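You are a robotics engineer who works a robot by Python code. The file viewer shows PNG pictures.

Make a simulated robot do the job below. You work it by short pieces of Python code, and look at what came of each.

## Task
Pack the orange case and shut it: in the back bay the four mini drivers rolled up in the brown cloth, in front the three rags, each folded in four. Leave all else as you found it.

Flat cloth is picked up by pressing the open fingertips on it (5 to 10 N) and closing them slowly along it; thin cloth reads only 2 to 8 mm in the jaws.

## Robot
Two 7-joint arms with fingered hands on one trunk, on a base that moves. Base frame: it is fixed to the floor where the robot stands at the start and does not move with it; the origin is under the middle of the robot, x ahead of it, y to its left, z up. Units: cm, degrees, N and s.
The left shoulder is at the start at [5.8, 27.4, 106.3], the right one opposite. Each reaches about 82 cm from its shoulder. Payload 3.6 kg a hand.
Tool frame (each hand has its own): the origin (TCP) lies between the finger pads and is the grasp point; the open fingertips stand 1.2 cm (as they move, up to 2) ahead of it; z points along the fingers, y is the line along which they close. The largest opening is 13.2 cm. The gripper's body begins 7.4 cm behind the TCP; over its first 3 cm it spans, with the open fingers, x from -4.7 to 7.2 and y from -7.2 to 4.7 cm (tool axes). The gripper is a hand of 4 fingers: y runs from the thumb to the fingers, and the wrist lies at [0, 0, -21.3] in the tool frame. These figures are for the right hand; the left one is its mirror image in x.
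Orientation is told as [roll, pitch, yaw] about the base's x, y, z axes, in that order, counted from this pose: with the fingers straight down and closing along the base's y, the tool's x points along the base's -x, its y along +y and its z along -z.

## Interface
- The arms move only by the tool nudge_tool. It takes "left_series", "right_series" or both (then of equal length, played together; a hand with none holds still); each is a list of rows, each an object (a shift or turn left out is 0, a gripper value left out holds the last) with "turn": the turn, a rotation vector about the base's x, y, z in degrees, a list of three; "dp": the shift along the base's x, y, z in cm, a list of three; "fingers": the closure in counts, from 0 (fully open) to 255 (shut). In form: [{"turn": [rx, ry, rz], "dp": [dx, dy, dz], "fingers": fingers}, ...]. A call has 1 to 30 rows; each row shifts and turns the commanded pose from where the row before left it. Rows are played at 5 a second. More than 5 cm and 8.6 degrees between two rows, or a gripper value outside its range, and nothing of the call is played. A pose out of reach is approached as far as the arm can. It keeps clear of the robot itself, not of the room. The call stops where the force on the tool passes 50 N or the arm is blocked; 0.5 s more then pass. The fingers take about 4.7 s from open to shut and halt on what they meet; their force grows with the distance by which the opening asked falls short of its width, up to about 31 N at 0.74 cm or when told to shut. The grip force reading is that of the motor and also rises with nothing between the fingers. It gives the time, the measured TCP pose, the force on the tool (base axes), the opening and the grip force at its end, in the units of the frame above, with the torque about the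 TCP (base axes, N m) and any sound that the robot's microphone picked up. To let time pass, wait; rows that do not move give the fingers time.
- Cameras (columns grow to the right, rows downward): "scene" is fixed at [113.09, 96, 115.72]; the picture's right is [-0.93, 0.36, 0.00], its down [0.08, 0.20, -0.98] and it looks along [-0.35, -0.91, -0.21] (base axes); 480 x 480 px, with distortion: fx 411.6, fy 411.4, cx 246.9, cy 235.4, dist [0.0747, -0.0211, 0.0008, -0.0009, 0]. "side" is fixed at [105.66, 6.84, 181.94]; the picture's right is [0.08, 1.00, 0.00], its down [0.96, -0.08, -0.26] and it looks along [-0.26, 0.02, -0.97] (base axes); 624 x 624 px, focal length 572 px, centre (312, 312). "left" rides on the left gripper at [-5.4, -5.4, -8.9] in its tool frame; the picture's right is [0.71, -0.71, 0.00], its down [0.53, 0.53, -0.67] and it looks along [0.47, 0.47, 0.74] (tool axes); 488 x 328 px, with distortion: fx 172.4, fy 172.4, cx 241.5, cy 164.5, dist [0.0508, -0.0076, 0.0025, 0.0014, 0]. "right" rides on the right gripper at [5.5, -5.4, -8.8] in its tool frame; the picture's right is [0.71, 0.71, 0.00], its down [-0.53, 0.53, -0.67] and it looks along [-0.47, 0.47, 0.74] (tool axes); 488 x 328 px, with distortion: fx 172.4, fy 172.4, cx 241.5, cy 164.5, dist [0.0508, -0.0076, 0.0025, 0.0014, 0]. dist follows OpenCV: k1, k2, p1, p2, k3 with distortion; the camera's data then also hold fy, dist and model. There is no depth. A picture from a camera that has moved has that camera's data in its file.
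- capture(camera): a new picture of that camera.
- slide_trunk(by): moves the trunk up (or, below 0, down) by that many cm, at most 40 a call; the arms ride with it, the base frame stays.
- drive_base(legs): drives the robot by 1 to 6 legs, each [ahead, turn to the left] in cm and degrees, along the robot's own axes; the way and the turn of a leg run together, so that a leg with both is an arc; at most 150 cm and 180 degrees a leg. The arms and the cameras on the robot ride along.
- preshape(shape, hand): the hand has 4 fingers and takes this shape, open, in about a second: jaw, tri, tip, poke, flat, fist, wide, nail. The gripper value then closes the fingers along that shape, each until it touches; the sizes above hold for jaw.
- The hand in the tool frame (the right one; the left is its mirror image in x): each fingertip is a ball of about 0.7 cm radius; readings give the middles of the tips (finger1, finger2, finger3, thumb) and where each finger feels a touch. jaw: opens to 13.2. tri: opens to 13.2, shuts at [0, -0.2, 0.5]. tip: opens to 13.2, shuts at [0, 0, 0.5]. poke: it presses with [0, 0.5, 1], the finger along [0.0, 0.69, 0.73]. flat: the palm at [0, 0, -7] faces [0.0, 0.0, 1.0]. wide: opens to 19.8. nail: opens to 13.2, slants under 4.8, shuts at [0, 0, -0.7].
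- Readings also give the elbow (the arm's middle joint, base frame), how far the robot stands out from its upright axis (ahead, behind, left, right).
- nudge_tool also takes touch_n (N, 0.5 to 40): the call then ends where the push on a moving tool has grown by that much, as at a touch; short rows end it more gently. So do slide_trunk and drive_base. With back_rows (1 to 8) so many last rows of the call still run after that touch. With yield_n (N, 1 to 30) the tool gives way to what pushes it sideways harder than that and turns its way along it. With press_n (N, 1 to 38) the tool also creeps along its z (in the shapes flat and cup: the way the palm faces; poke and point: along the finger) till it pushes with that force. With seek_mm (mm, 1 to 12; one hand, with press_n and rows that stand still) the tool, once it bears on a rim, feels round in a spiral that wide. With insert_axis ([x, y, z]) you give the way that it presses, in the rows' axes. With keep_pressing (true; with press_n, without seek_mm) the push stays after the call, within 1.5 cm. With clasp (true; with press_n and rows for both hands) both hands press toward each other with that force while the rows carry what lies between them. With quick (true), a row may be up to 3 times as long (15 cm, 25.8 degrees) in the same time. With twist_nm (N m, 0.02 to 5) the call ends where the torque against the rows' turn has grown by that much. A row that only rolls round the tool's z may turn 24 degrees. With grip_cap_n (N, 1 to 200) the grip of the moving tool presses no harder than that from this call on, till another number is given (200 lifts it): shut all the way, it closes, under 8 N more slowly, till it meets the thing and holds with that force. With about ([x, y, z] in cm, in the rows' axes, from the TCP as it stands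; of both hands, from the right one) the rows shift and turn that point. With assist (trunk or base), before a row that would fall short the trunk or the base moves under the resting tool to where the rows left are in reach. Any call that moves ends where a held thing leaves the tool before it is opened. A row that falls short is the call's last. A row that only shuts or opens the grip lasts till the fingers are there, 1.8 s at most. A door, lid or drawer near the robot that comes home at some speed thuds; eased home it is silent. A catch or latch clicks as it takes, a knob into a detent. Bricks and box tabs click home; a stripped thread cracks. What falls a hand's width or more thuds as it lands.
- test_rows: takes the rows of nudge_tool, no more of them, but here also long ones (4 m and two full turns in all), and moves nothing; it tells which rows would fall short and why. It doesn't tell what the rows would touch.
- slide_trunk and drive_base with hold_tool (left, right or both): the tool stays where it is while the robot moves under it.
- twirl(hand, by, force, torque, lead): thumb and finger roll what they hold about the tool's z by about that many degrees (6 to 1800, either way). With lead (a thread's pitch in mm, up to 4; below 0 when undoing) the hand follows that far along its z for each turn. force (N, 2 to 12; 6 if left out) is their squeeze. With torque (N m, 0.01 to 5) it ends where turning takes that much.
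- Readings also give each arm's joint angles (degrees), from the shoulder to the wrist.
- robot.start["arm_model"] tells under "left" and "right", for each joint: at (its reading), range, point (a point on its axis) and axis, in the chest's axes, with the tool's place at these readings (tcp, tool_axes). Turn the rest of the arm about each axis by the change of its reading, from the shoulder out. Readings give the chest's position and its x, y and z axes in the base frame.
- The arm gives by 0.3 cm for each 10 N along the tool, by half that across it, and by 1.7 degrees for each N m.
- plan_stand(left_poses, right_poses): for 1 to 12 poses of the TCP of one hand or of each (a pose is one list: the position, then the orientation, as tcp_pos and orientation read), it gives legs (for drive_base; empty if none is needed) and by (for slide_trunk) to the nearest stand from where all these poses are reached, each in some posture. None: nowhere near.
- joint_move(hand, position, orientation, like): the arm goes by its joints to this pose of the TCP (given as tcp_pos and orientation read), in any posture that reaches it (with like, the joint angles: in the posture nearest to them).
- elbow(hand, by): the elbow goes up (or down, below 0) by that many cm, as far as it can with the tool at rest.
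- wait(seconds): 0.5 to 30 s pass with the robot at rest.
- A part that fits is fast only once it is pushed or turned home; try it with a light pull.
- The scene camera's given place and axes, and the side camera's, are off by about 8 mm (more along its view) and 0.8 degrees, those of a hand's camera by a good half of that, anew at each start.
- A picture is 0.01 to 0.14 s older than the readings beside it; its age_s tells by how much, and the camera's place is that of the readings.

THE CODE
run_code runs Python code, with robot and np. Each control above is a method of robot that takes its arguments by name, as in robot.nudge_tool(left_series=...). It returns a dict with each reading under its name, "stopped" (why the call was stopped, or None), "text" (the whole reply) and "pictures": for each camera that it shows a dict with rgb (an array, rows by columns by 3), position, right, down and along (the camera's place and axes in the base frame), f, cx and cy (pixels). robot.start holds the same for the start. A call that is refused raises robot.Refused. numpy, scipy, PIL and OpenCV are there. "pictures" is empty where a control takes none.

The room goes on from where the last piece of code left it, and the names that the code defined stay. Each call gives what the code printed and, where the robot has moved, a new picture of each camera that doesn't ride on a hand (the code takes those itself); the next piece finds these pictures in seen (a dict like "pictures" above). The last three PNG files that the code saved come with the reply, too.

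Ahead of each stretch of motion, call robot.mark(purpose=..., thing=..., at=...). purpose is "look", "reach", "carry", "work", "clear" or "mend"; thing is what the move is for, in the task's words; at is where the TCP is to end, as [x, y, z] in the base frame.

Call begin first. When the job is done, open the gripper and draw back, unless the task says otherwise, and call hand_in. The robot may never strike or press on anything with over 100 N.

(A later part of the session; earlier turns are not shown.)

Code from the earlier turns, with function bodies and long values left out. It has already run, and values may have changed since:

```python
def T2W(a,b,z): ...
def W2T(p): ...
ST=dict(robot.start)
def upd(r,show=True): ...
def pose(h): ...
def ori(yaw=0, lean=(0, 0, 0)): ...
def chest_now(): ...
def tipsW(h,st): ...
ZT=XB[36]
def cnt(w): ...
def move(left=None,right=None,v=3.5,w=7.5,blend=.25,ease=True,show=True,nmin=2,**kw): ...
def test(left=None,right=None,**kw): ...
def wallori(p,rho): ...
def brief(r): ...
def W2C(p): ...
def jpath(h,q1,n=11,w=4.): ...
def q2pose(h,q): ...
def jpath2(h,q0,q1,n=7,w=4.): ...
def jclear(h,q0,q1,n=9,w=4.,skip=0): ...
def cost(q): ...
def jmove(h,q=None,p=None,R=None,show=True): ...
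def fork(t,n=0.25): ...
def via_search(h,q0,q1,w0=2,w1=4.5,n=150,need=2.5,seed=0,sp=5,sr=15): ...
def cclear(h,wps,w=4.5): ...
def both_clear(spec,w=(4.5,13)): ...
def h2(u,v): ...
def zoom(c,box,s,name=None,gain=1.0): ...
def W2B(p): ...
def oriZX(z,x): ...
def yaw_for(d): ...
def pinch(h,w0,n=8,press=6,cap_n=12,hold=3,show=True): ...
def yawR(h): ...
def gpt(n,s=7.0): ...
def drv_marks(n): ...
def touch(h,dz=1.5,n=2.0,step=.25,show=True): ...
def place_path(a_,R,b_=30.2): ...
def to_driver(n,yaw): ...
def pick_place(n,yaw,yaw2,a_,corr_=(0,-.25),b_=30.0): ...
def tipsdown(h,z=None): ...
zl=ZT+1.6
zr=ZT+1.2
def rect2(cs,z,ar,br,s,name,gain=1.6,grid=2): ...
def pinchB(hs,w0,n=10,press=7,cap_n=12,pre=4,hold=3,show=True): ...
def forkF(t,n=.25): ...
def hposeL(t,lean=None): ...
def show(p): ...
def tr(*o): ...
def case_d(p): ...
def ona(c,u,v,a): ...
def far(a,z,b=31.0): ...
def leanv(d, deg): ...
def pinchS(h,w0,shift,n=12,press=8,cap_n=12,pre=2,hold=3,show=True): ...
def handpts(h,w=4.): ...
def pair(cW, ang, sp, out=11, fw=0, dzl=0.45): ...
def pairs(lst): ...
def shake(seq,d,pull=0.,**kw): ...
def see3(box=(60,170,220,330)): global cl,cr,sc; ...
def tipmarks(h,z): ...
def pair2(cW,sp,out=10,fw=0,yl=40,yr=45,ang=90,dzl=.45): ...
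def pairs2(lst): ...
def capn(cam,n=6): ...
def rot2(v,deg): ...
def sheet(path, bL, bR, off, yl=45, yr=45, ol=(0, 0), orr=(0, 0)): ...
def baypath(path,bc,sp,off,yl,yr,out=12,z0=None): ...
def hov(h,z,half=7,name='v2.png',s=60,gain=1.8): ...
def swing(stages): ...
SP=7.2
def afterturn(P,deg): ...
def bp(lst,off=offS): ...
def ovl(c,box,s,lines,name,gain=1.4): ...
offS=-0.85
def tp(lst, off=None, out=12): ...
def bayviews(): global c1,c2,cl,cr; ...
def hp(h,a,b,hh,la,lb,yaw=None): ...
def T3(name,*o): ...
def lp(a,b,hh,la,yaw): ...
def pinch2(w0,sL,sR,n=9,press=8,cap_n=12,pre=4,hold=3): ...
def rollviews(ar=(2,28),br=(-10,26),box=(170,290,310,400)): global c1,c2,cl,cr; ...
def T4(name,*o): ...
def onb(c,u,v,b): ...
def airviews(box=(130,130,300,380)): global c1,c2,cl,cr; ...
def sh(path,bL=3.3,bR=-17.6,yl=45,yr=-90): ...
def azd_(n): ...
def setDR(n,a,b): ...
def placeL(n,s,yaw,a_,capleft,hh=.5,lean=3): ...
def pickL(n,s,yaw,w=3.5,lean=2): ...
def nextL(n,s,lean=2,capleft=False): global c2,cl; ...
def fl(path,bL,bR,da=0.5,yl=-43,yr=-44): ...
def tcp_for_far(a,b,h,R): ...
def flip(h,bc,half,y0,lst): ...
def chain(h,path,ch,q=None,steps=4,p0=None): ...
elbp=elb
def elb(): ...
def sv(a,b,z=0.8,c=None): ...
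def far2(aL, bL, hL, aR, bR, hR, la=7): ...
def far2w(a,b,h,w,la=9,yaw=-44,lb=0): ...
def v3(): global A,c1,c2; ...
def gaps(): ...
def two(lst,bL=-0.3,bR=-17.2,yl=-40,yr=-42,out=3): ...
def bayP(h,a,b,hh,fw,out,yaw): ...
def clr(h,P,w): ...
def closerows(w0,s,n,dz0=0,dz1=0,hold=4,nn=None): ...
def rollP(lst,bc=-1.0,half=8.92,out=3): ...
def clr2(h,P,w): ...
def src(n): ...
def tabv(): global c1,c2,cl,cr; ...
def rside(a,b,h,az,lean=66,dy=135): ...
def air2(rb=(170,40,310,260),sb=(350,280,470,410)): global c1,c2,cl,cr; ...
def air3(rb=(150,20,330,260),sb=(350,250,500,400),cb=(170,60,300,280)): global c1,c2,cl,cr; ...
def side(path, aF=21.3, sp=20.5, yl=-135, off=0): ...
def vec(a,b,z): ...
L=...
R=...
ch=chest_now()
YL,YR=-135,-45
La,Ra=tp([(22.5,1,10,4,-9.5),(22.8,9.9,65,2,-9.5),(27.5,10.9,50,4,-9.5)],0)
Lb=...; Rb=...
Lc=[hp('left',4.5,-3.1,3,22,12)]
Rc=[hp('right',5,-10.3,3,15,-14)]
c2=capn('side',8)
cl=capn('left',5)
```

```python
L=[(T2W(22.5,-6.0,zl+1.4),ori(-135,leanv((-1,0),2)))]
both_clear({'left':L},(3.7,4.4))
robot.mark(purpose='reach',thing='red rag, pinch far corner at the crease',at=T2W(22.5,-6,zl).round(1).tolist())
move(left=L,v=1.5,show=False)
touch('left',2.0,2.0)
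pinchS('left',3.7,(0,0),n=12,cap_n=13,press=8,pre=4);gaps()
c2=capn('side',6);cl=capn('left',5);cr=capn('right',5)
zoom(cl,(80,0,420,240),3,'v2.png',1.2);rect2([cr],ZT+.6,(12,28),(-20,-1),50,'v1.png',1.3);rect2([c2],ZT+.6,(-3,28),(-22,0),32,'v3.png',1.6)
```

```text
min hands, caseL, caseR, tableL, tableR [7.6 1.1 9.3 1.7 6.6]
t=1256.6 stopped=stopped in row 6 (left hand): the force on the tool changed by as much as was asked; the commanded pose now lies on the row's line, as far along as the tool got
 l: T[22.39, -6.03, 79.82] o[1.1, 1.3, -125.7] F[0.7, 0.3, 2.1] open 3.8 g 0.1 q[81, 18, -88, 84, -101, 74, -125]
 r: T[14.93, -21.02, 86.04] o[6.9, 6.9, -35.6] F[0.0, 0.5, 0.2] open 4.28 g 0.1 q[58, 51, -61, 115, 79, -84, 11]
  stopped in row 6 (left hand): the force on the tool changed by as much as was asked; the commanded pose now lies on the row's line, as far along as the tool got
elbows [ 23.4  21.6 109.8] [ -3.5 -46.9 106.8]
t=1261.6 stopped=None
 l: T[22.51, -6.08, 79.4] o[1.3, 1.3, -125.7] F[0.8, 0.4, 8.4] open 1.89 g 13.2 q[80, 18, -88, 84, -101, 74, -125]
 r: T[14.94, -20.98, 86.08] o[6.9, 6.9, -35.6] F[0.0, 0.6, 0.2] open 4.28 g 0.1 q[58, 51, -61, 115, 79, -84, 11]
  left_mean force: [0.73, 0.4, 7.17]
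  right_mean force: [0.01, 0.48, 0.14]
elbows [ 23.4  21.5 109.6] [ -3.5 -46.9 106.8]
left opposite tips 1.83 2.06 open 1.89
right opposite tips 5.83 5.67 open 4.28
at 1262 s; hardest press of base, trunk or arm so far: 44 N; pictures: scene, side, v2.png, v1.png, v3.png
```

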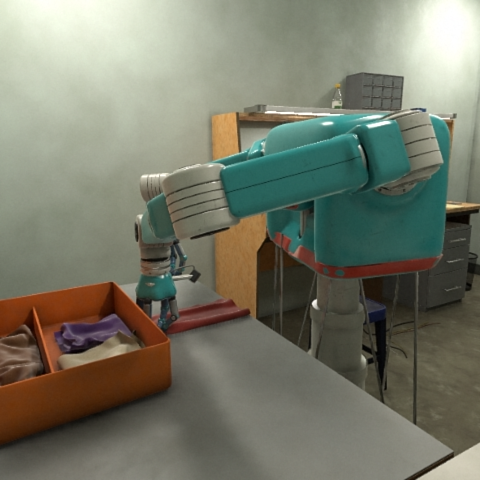

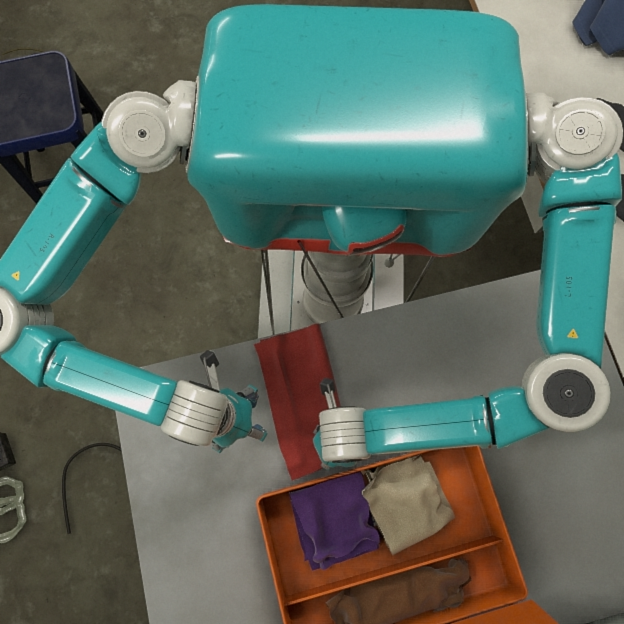

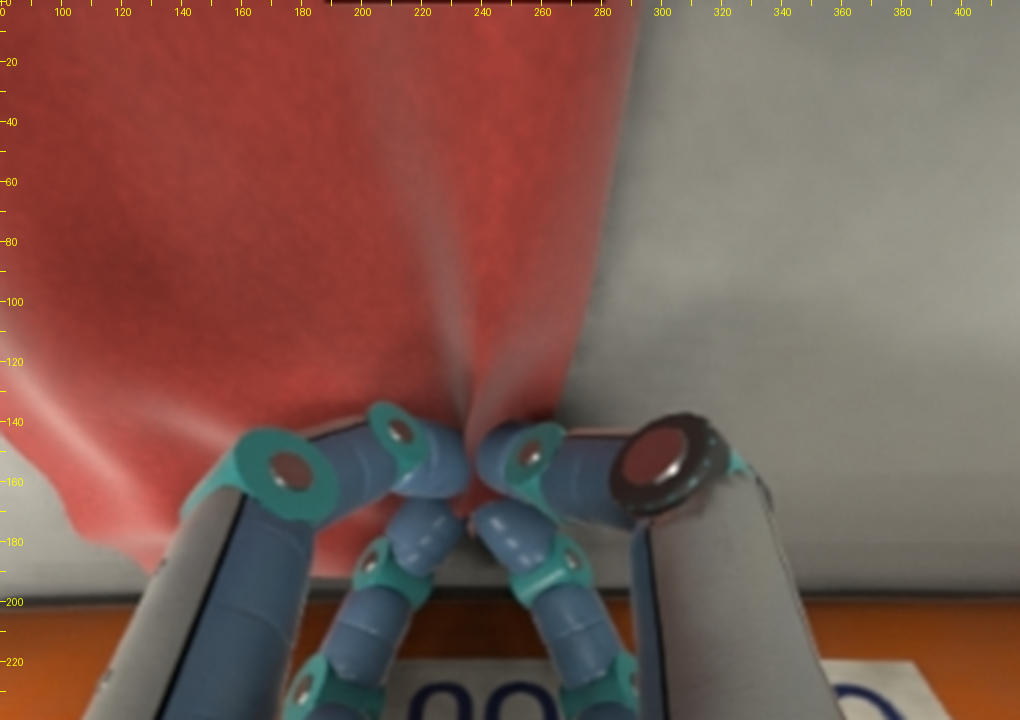

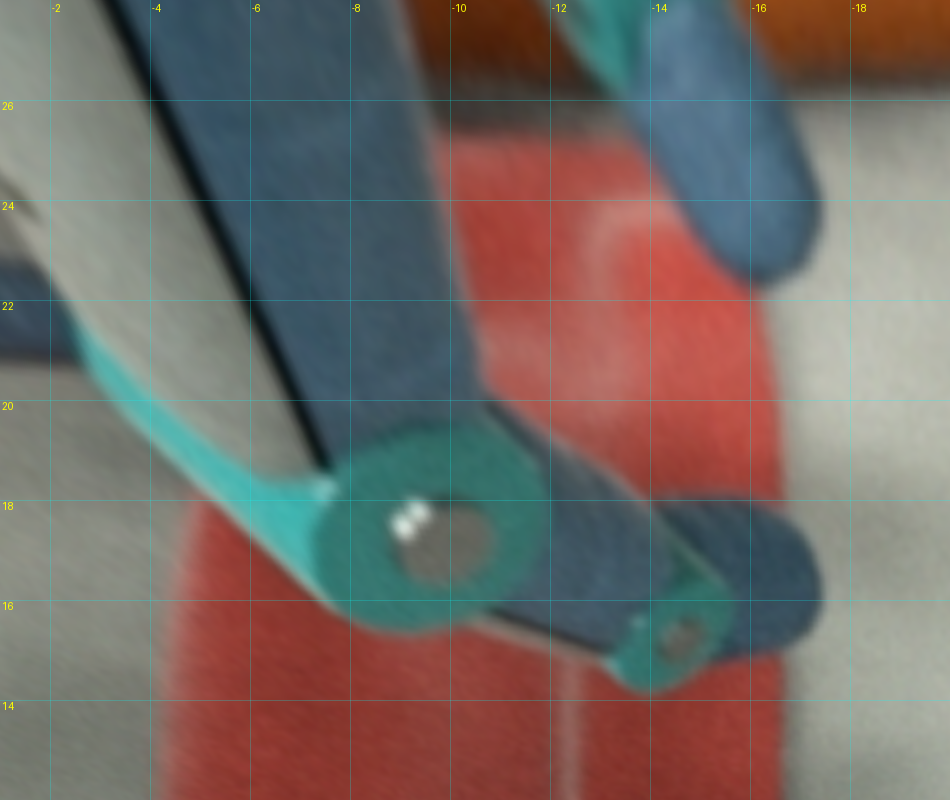

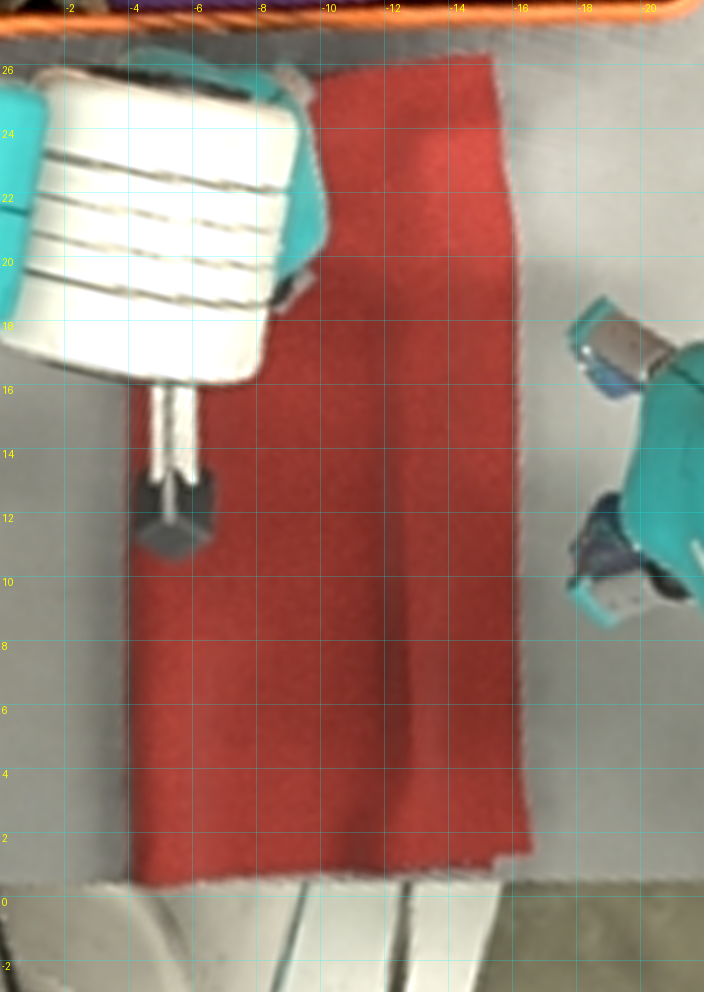

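```python
L=[(T2W(22.3,-6.05,zl+.5),ori(-135,leanv((-.2,1),6))),(T2W(20.2,-6.1,zl+.6),ori(-135,leanv((0,1),31)))]
R=[(T2W(16.5,-20,zr+6.3),ori(-45,leanv((0,-1),10)),5.2),(T2W(20.8,-16.3,zr+4),ori(-45,leanv((0,-1),7)))]
both_clear({'left':L,'right':R},(1.9,5.2));both_clear({'left':L+[L[-1]],'right':R+[(T2W(21.3,-14.2,zr+.3),ori(-45,leanv((0,-1),5)))]},(1.9,5.2));r=test(L,R)
robot.mark(purpose='reach',thing='red rag, open far corner',at=R[-1][0].round(1).tolist())
move(L,R,v=1.5,w=5)
c2=capn('side',6);cl=capn('left',5);cr=capn('right',5)
zoom(cr,(120,0,420,240),3.5,'v2.png',1.2);rect2([cr],ZT+.6,(12,28),(-20,-1),50,'v1.png',1.3);rect2([c2],ZT+.6,(-3,28),(-22,0),32,'v3.png',1.6)
```

```text
min hands, caseL, caseR, tableL, tableR [5.4 1.  2.7 0.4 3.7]
min hands, caseL, caseR, tableL, tableR [3.  1.1 2.  0.4 0.1]
7 rows: every row is in reach
left fingertips at the last pose, as now bent (base frame): [[99.3, 11.0, 80.0], [100.8, 11.0, 80.0], [100.4, 12.3, 79.4], [99.1, 12.1, 79.3]]
right fingertips at the last pose, as now bent (base frame): [[99.8, 3.4, 82.8], [103.8, 4.1, 82.8], [104.5, 0.0, 82.3], [100.5, -0.5, 82.2]]
t=1263.8 stopped=None
 l: T[20.13, -6.08, 79.84] o[22.9, -21.4, -130.2] F[1.0, 0.0, 2.4] open 1.82 g 12.9 q[67, 34, -84, 106, -121, 48, -118]
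 r: T[20.81, -16.31, 83.03] o[4.8, 5.2, -35.6] F[0.2, 0.4, 0.2] open 5.04 g 0.1 q[63, 36, -66, 98, 75, -85, 10]
elbows [ 23.7  32.7 105.5] [  2.  -40.9 105.1]
at 1264 s; hardest press of base, trunk or arm so far: 44 N; pictures: scene, side, v2.png, v1.png, v3.png
```

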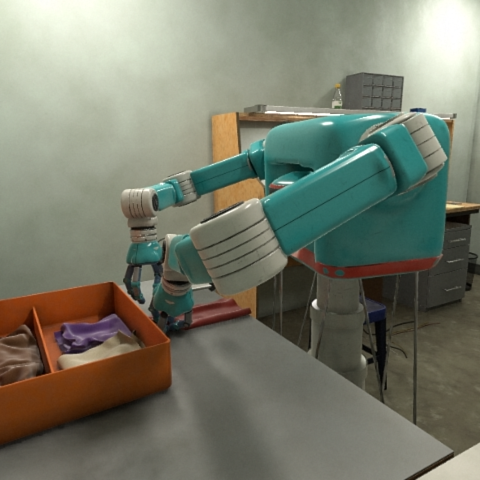

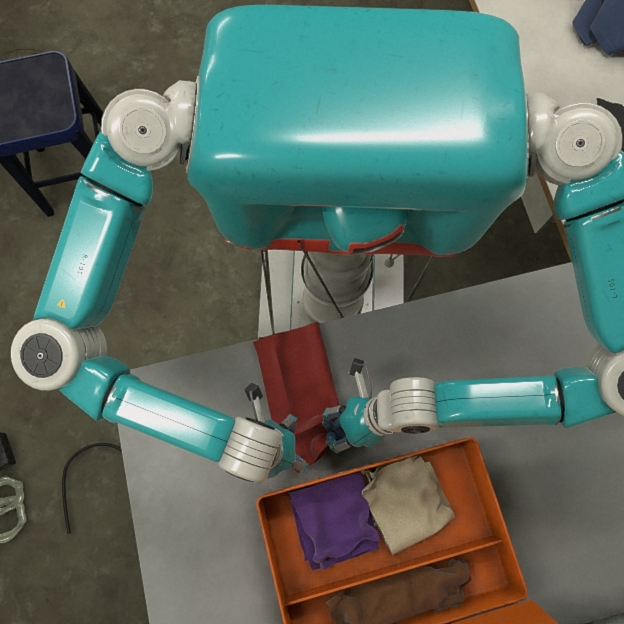

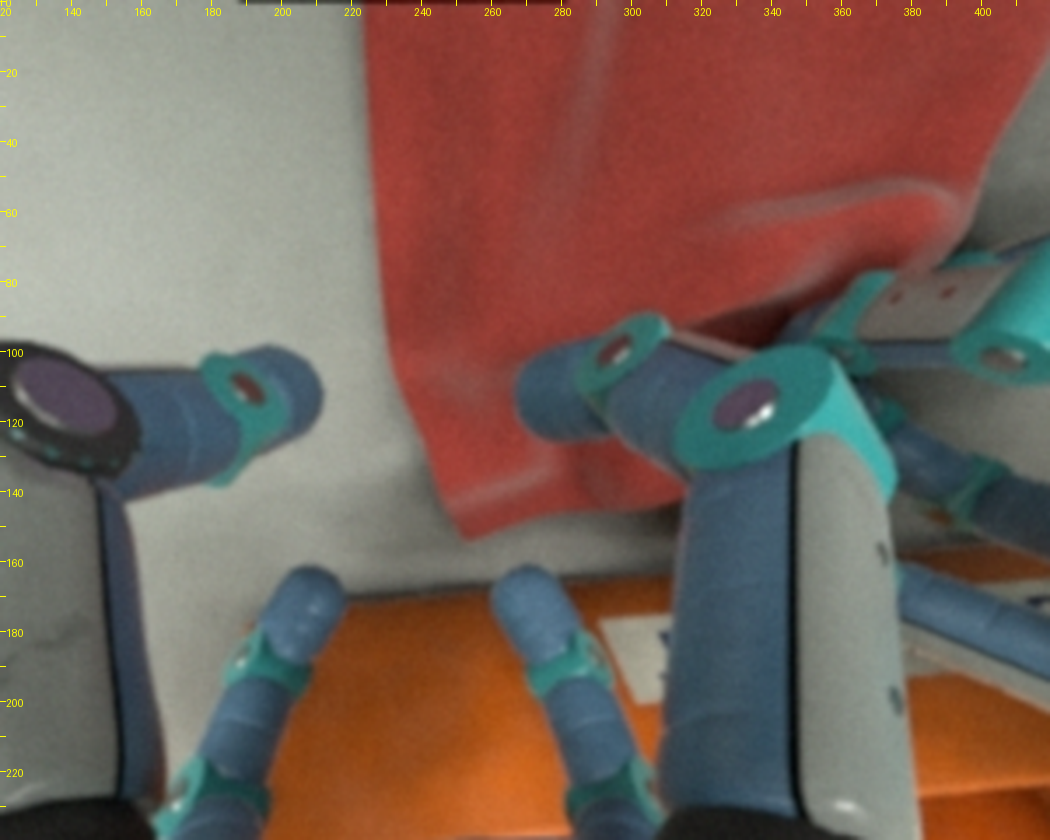

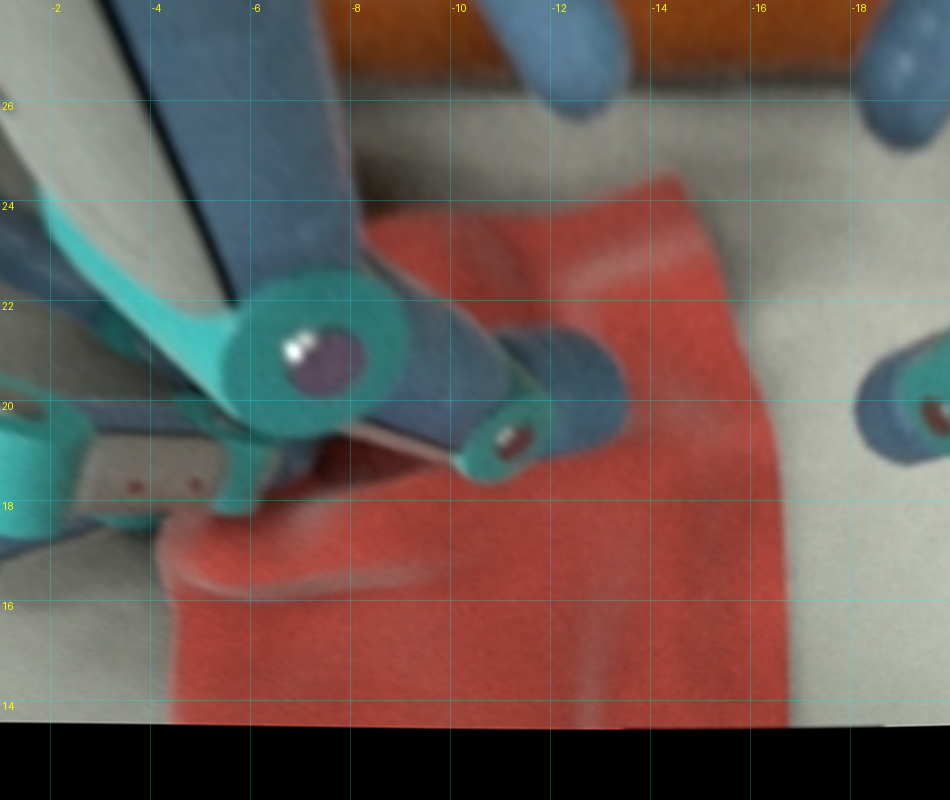

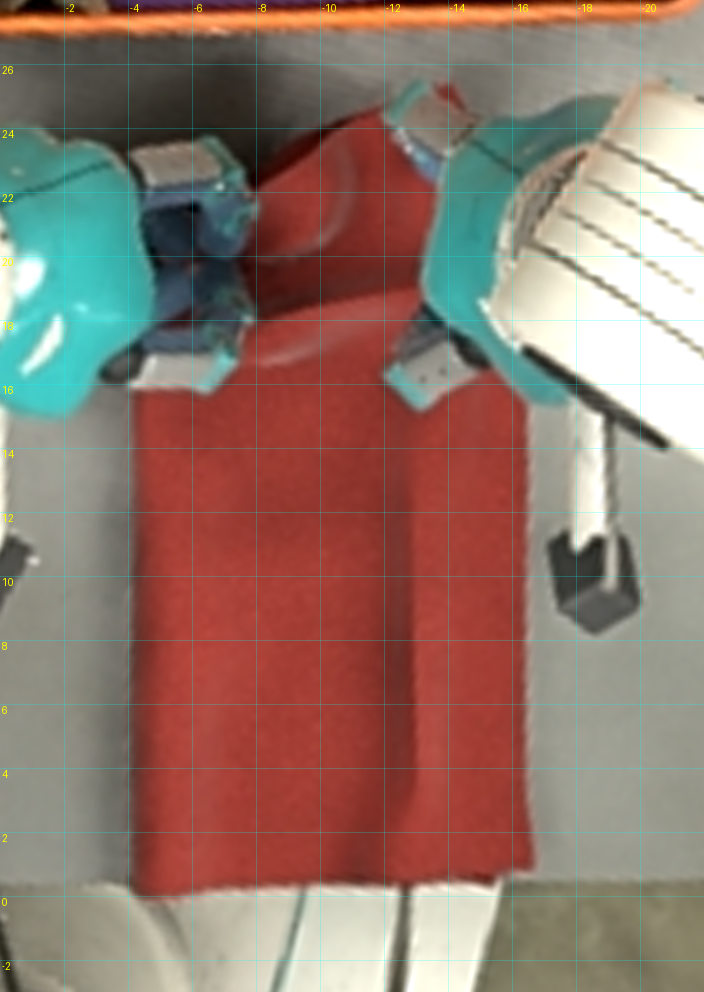

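```python
Rr=ori(-33,leanv((-.45,-1),5))
R=[(T2W(21.0,-14.3,zr+1.3),Rr)]
both_clear({'right':R+[(T2W(21.0,-14.3,zr+.2),Rr)]},(1.9,5.0));both_clear({'right':R+[(T2W(21.0,-13.1,zr+.2),Rr)]},(1.9,2.0))
robot.mark(purpose='reach',thing='red rag, pinch open far corner',at=T2W(21,-13.2,zr).round(1).tolist())
move(right=R,v=1.3,show=False)
touch('right',2.0,2.0)
for p in tipsW('right',ST): print((W2T(p)-[0,0,ZT]).round(1))
cr=capn('right',5);cl=capn('left',5)
zoom(cr,(120,0,420,240),3.5,'v2.png',1.2);zoom(cl,(40,0,340,240),3.5,'v1.png',1.2)
```

```text
min hands, caseL, caseR, tableL, tableR [ 2.4  2.7  2.1  0.2 -0.1]
min hands, caseL, caseR, tableL, tableR [1.7 2.7 2.5 0.2 0.1]
t=1267.1 stopped=stopped in row 7 (right hand): the force on the tool changed by as much as was asked; the commanded pose now lies on the row's line, as far along as the tool got
 l: T[20.11, -6.07, 79.82] o[22.9, -21.3, -130.2] F[1.1, -0.1, 2.6] open 1.82 g 13.1 q[67, 34, -84, 106, -121, 48, -118]
 r: T[21.0, -14.28, 79.24] o[5.0, 0.4, -23.9] F[0.2, 0.4, 0.1] open 5.17 g 0.1 q[62, 32, -71, 96, 68, -81, 2]
  stopped in row 7 (right hand): the force on the tool changed by as much as was asked; the commanded pose now lies on the row's line, as far along as the tool got
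elbows [ 23.7  32.7 105.5] [  2.8 -38.9 103.6]
[ 18.3 -12.4   1. ]
[ 22.7 -11.6   1.2]
[ 23.7 -16.    0.9]
[ 19.2 -16.9   0.6]
at 1267 s; hardest press of base, trunk or arm so far: 44 N; pictures: scene, side, v2.png, v1.png
```

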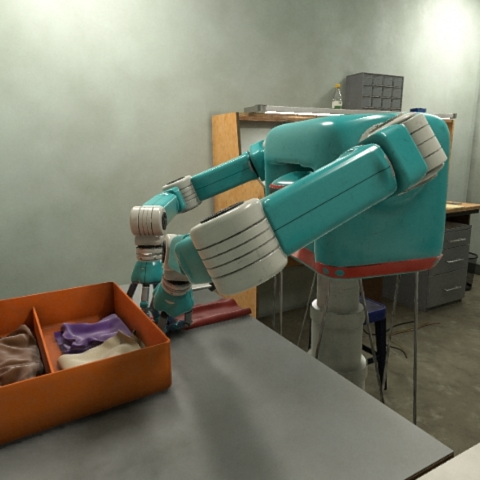

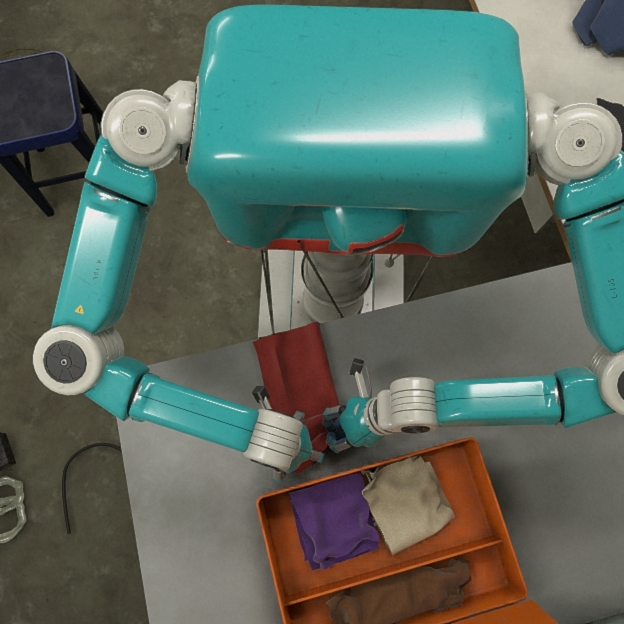

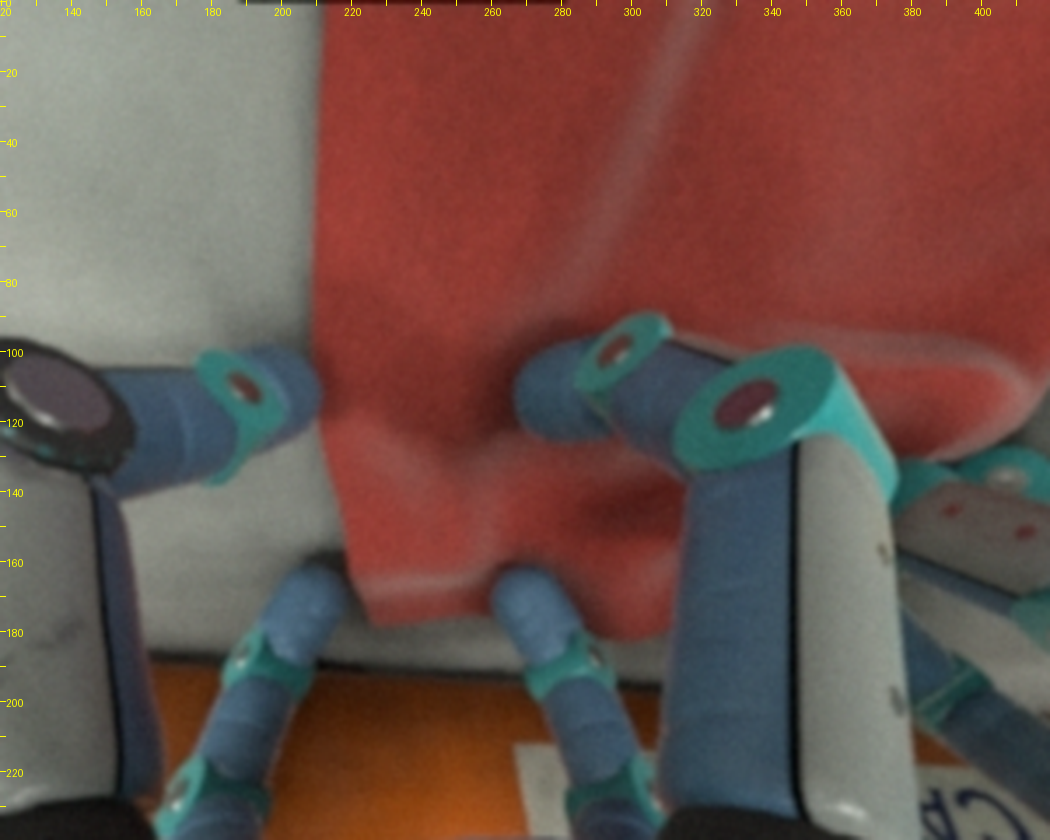

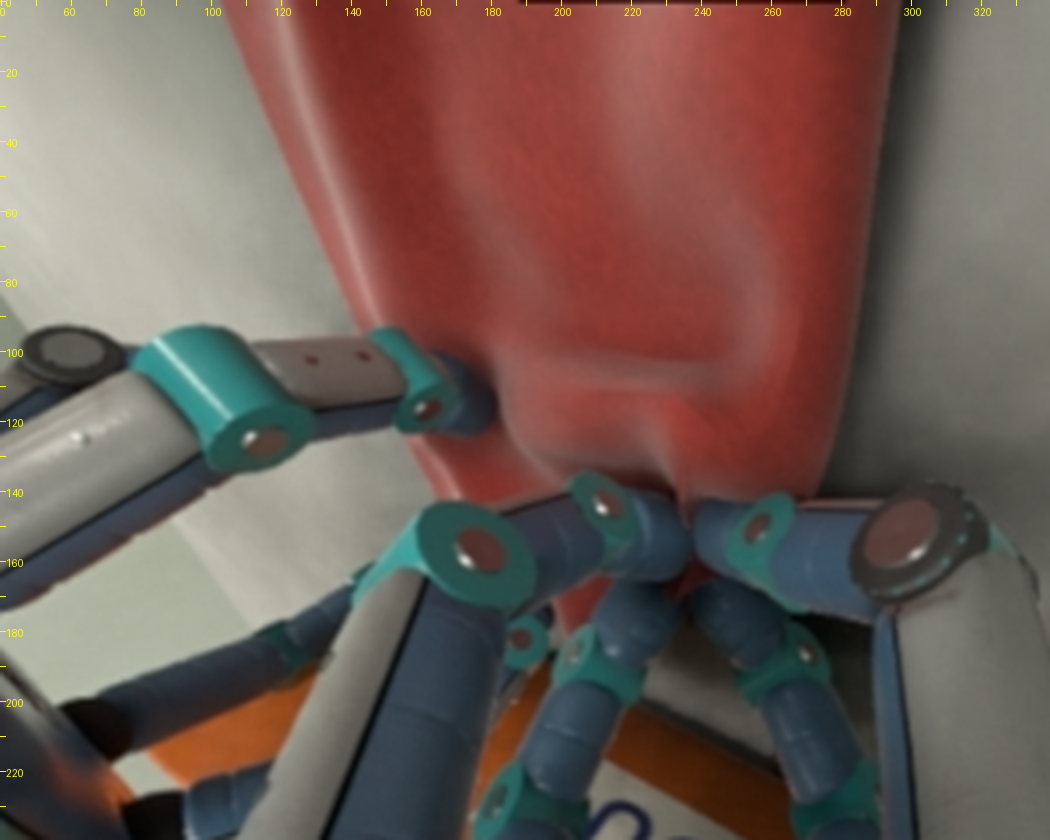

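```python
pinchS('right',5.1,(0.1,1.2),n=14,cap_n=13,press=8,pre=4);gaps()
cr=capn('right',5);cl=capn('left',5);c2=capn('side',6)
zoom(cr,(120,0,420,240),3.5,'v2.png',1.2);zoom(cl,(40,0,340,240),3.5,'v1.png',1.2);rect2([c2],ZT+.6,(-3,28),(-22,0),32,'v3.png',1.6)
```

```text
t=1271.5 stopped=None
 l: T[20.1, -6.07, 79.83] o[22.9, -21.3, -130.2] F[1.0, 0.0, 2.6] open 1.82 g 12.9 q[67, 34, -84, 106, -121, 48, -118]
 r: T[21.23, -13.1, 78.78] o[5.1, 0.1, -24.0] F[0.2, -1.4, 8.1] open 2.12 g 12.9 q[63, 30, -71, 95, 67, -81, 2]
  left_mean force: [1.01, -0.07, 2.57]
  right_mean force: [0.22, -1.35, 8.1]
elbows [ 23.7  32.7 105.5] [  3.1 -38.  103.2]
left opposite tips 1.7 2.01 open 1.82
right opposite tips 1.84 2.13 open 2.12
at 1272 s; hardest press of base, trunk or arm so far: 44 N; pictures: scene, side, v2.png, v1.png, v3.png
```

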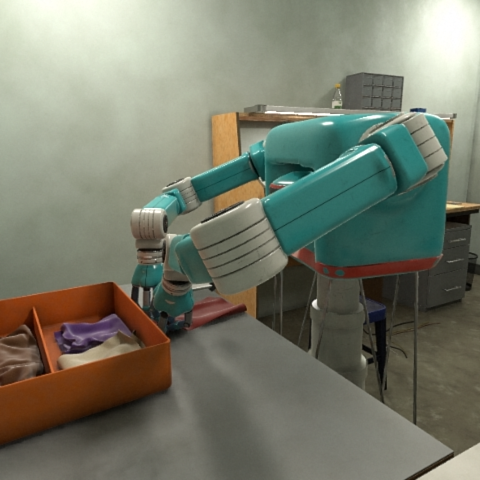

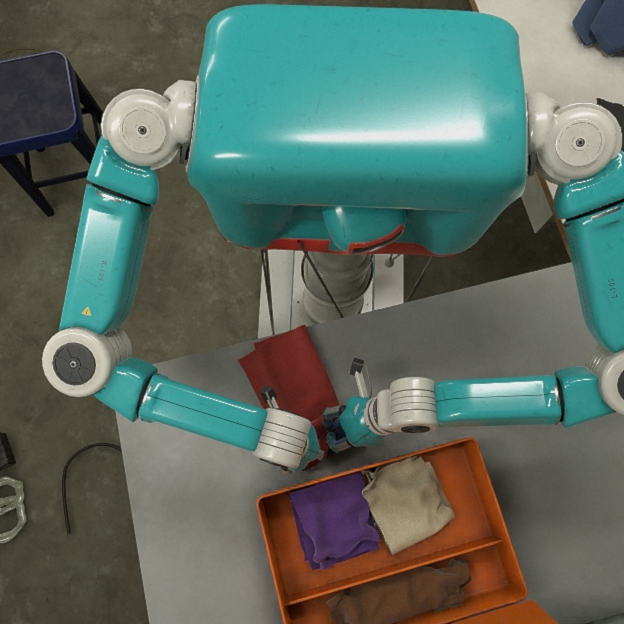

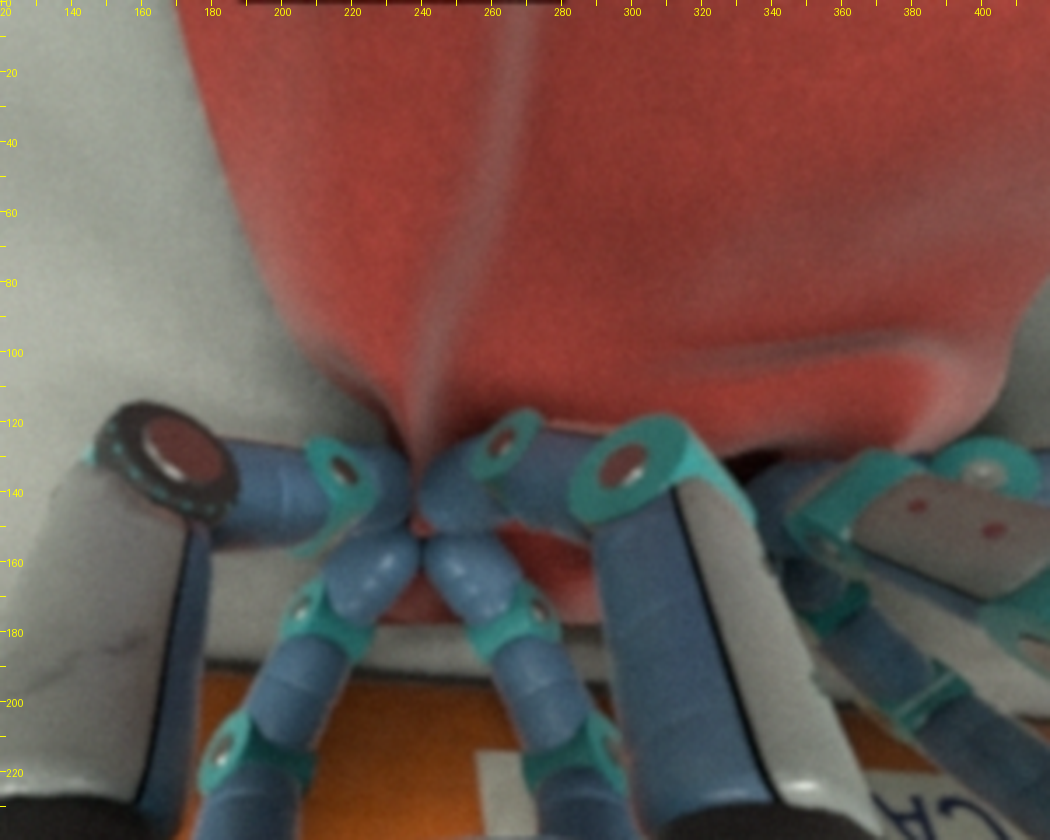

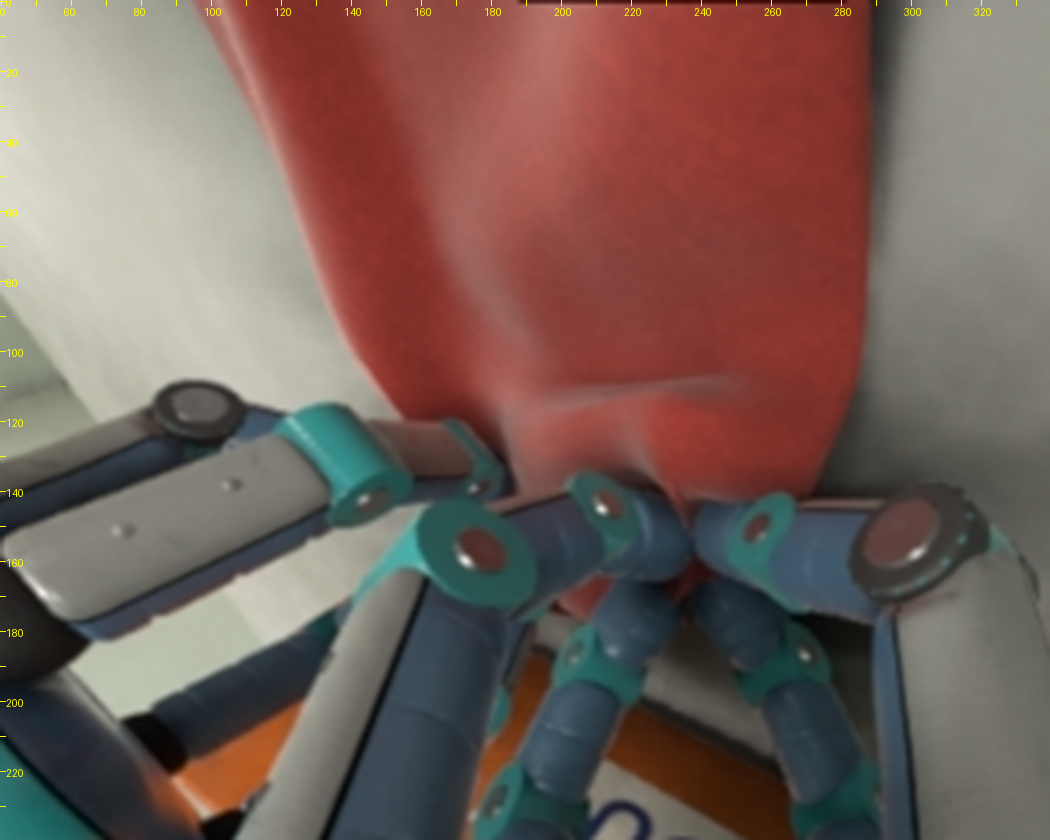

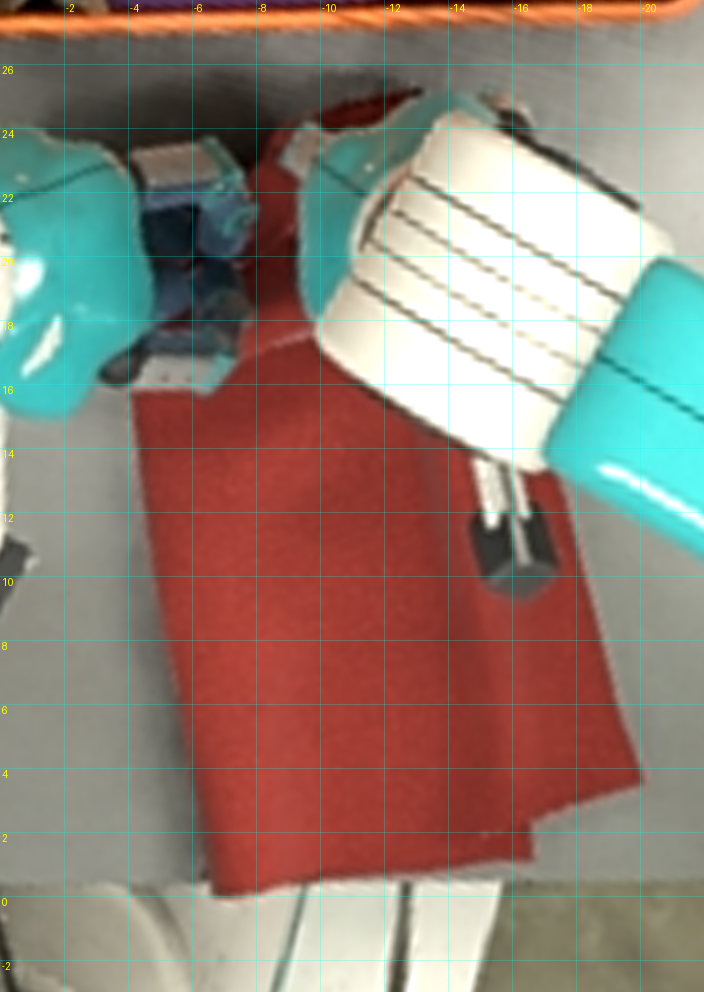

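```python
robot.mark(purpose='mend',thing='red rag, square the top layer again',at=T2W(4.5,-13.5,zr+.6).round(1).tolist())
n=10
rr=[{'dp':vec(0,0,.35)}]+[{'dp':vec(-.02,-.11,0.01),'fingers':cnt(1+4.0*(k+1)/n)} for k in range(n)]+[{'dp':[0,0,0]}]*2
upd(robot.nudge_tool(right_series=rr),False)
R=[(T2W(20.6,-14.8,zr+3.8),ori(-35,leanv((0,-1),6))),(T2W(12,-15,zr+5),ori(-35,leanv((0,-1),4))),(T2W(5,-14,zr+3.2),ori(-35))]
both_clear({'right':R},(1.9,5));r=test(None,R)
move(right=R,v=2.2,w=5)
cr=capn('right',5);cl=capn('left',5);c2=capn('side',6)
rect2([cr],ZT+.6,(-3,15),(-23,-2),45,'v2.png',1.3);zoom(cl,(40,0,340,240),3.5,'v1.png',1.2);rect2([c2],ZT+.6,(-3,28),(-22,0),32,'v3.png',1.6)
```

```text
min hands, caseL, caseR, tableL, tableR [2.3 2.7 2.2 0.2 0.6]
8 rows: every row is in reach
right fingertips at the last pose, as now bent (base frame): [[83.3, 2.7, 81.5], [87.5, 4.2, 81.5], [88.9, -0.1, 81.5], [84.7, -1.7, 81.4]]
t=1277.2 stopped=None
 l: T[20.12, -6.07, 79.82] o[22.9, -21.3, -130.2] F[0.8, 0.1, 2.5] open 1.82 g 12.7 q[67, 34, -84, 106, -121, 48, -118]
 r: T[4.91, -14.17, 81.99] o[0.3, 0.2, -26.0] F[0.1, 0.4, 0.0] open 4.97 g 0.0 q[57, 40, -74, 132, 63, -94, 29]
elbows [ 23.7  32.7 105.5] [ -0.9 -42.7 102.6]
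at 1277 s; hardest press of base, trunk or arm so far: 44 N; pictures: scene, side, v2.png, v1.png, v3.png
```

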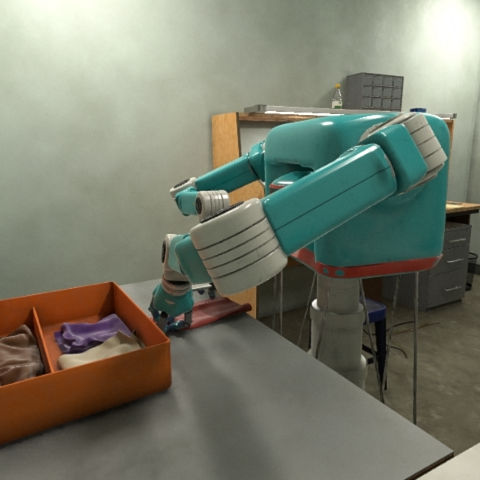

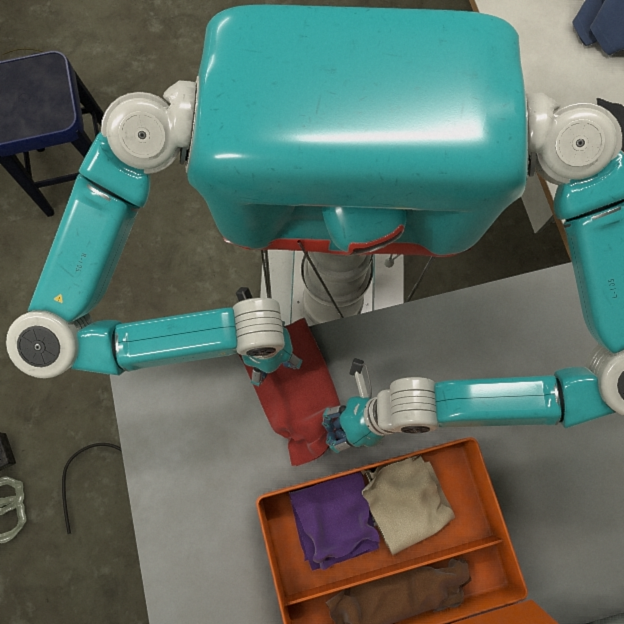

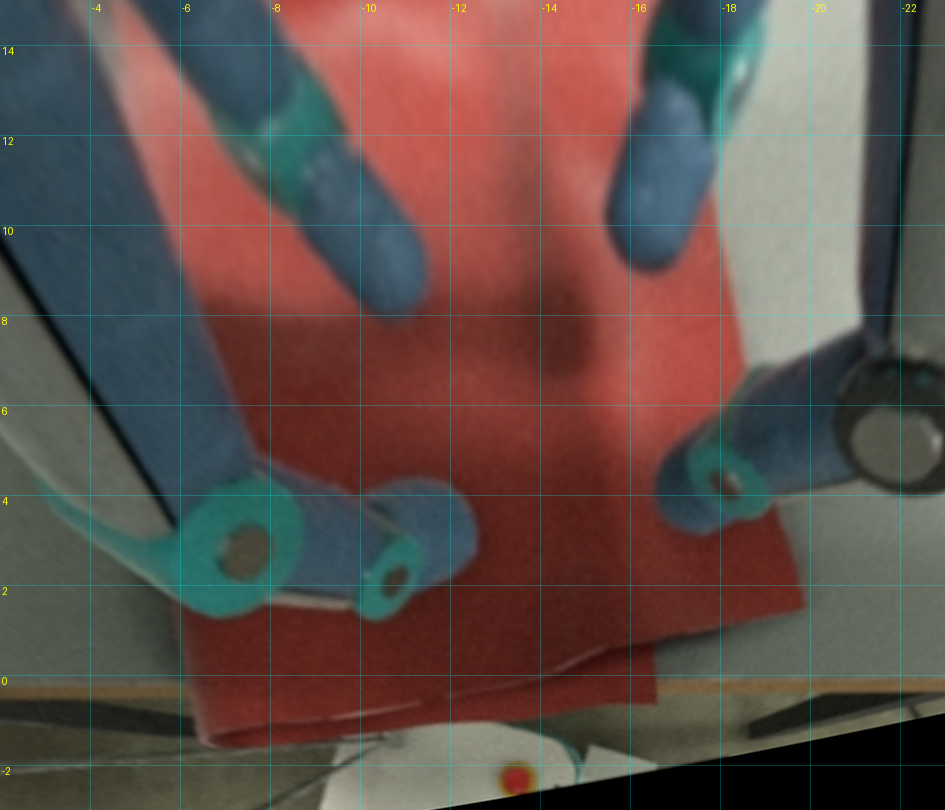

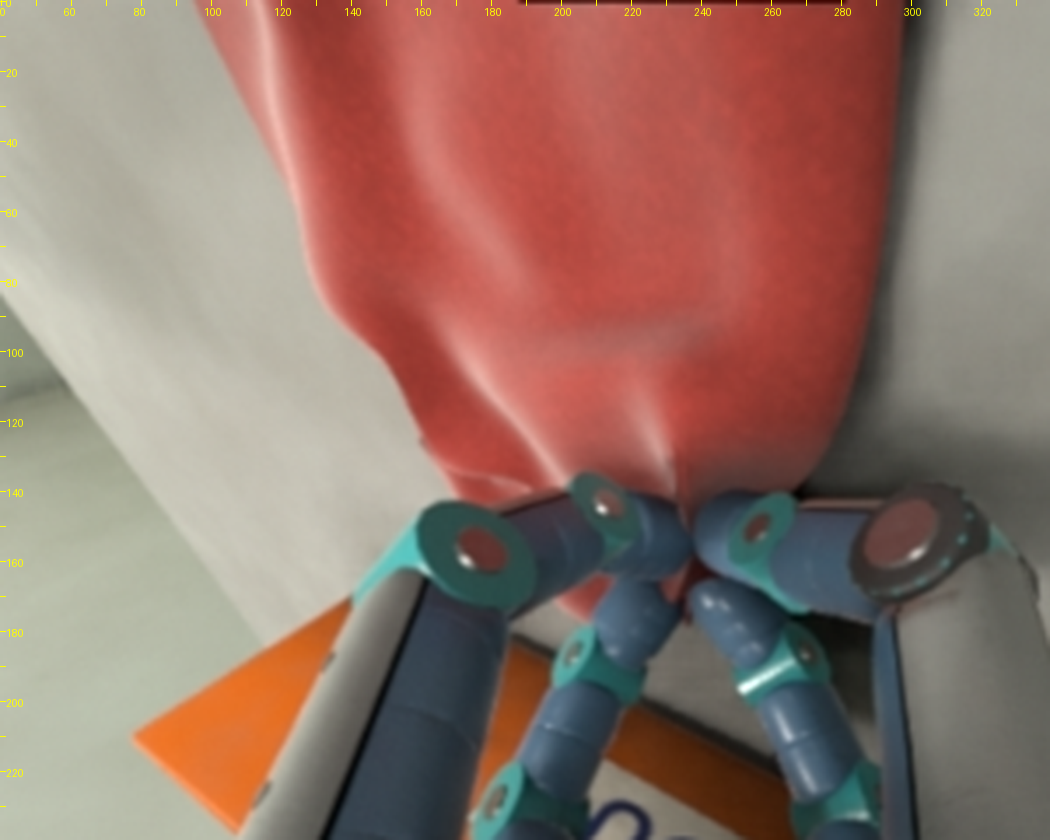

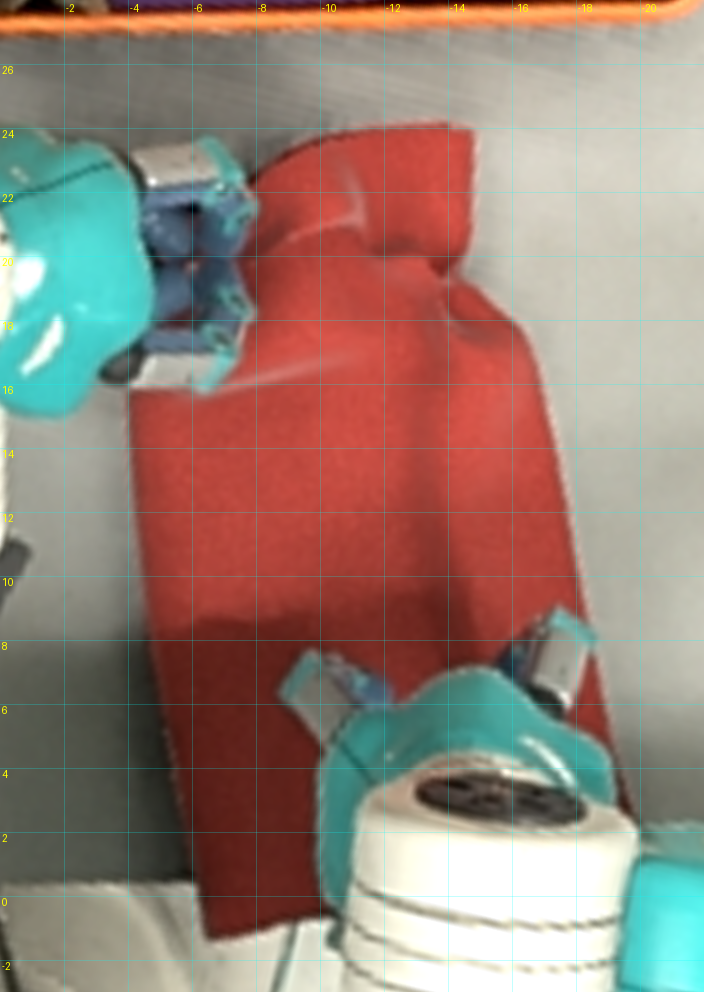

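```python
move(right=[(T2W(5,-13.9,zr+1.5),ori(-35))],v=1.3,show=False)
touch('right',2.0,1.5)
n=8
rows=[{'dp':[0,0,0]}]*3+[{'dp':vec(-1.3/n,2.2/n,0),'turn':[0,0,-8/n]}]*n+[{'dp':[0,0,0]}]
upd(robot.nudge_tool(right_series=rows,press_n=2.5))
cr=capn('right',5);cl=capn('left',5);c2=capn('side',6)
rect2([cr],ZT+.6,(-3,15),(-23,-2),45,'v2.png',1.3);zoom(cl,(40,0,340,240),3.5,'v1.png',1.2);rect2([c2],ZT+.6,(-3,28),(-22,0),32,'v3.png',1.6)
```

```text
t=1280.2 stopped=stopped in row 7 (right hand): the force on the tool changed by as much as was asked; the commanded pose now lies on the row's line, as far along as the tool got
 l: T[20.12, -6.06, 79.82] o[22.9, -21.3, -130.2] F[0.8, -0.1, 2.4] open 1.82 g 13.5 q[67, 34, -84, 106, -121, 48, -118]
 r: T[4.99, -13.84, 79.15] o[0.2, 0.2, -25.9] F[-0.3, 0.2, 1.3] open 4.99 g 0.1 q[55, 38, -77, 128, 59, -92, 27]
  stopped in row 7 (right hand): the force on the tool changed by as much as was asked; the commanded pose now lies on the row's line, as far along as the tool got
elbows [ 23.7  32.7 105.5] [ -1.4 -42.2 101.1]
t=1283.1 stopped=None
 l: T[20.12, -6.06, 79.82] o[22.9, -21.3, -130.2] F[0.8, 0.1, 2.4] open 1.82 g 12.7 q[67, 34, -84, 106, -121, 48, -118]
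 r: T[3.74, -11.69, 79.13] o[-0.3, -0.1, -33.6] F[0.4, -0.1, 2.9] open 4.99 g 0.2 q[53, 34, -77, 129, 57, -96, 39]
elbows [ 23.7  32.7 105.5] [ -0.9 -40.2  99.4]
at 1283 s; hardest press of base, trunk or arm so far: 44 N; pictures: scene, side, v2.png, v1.png, v3.png
```

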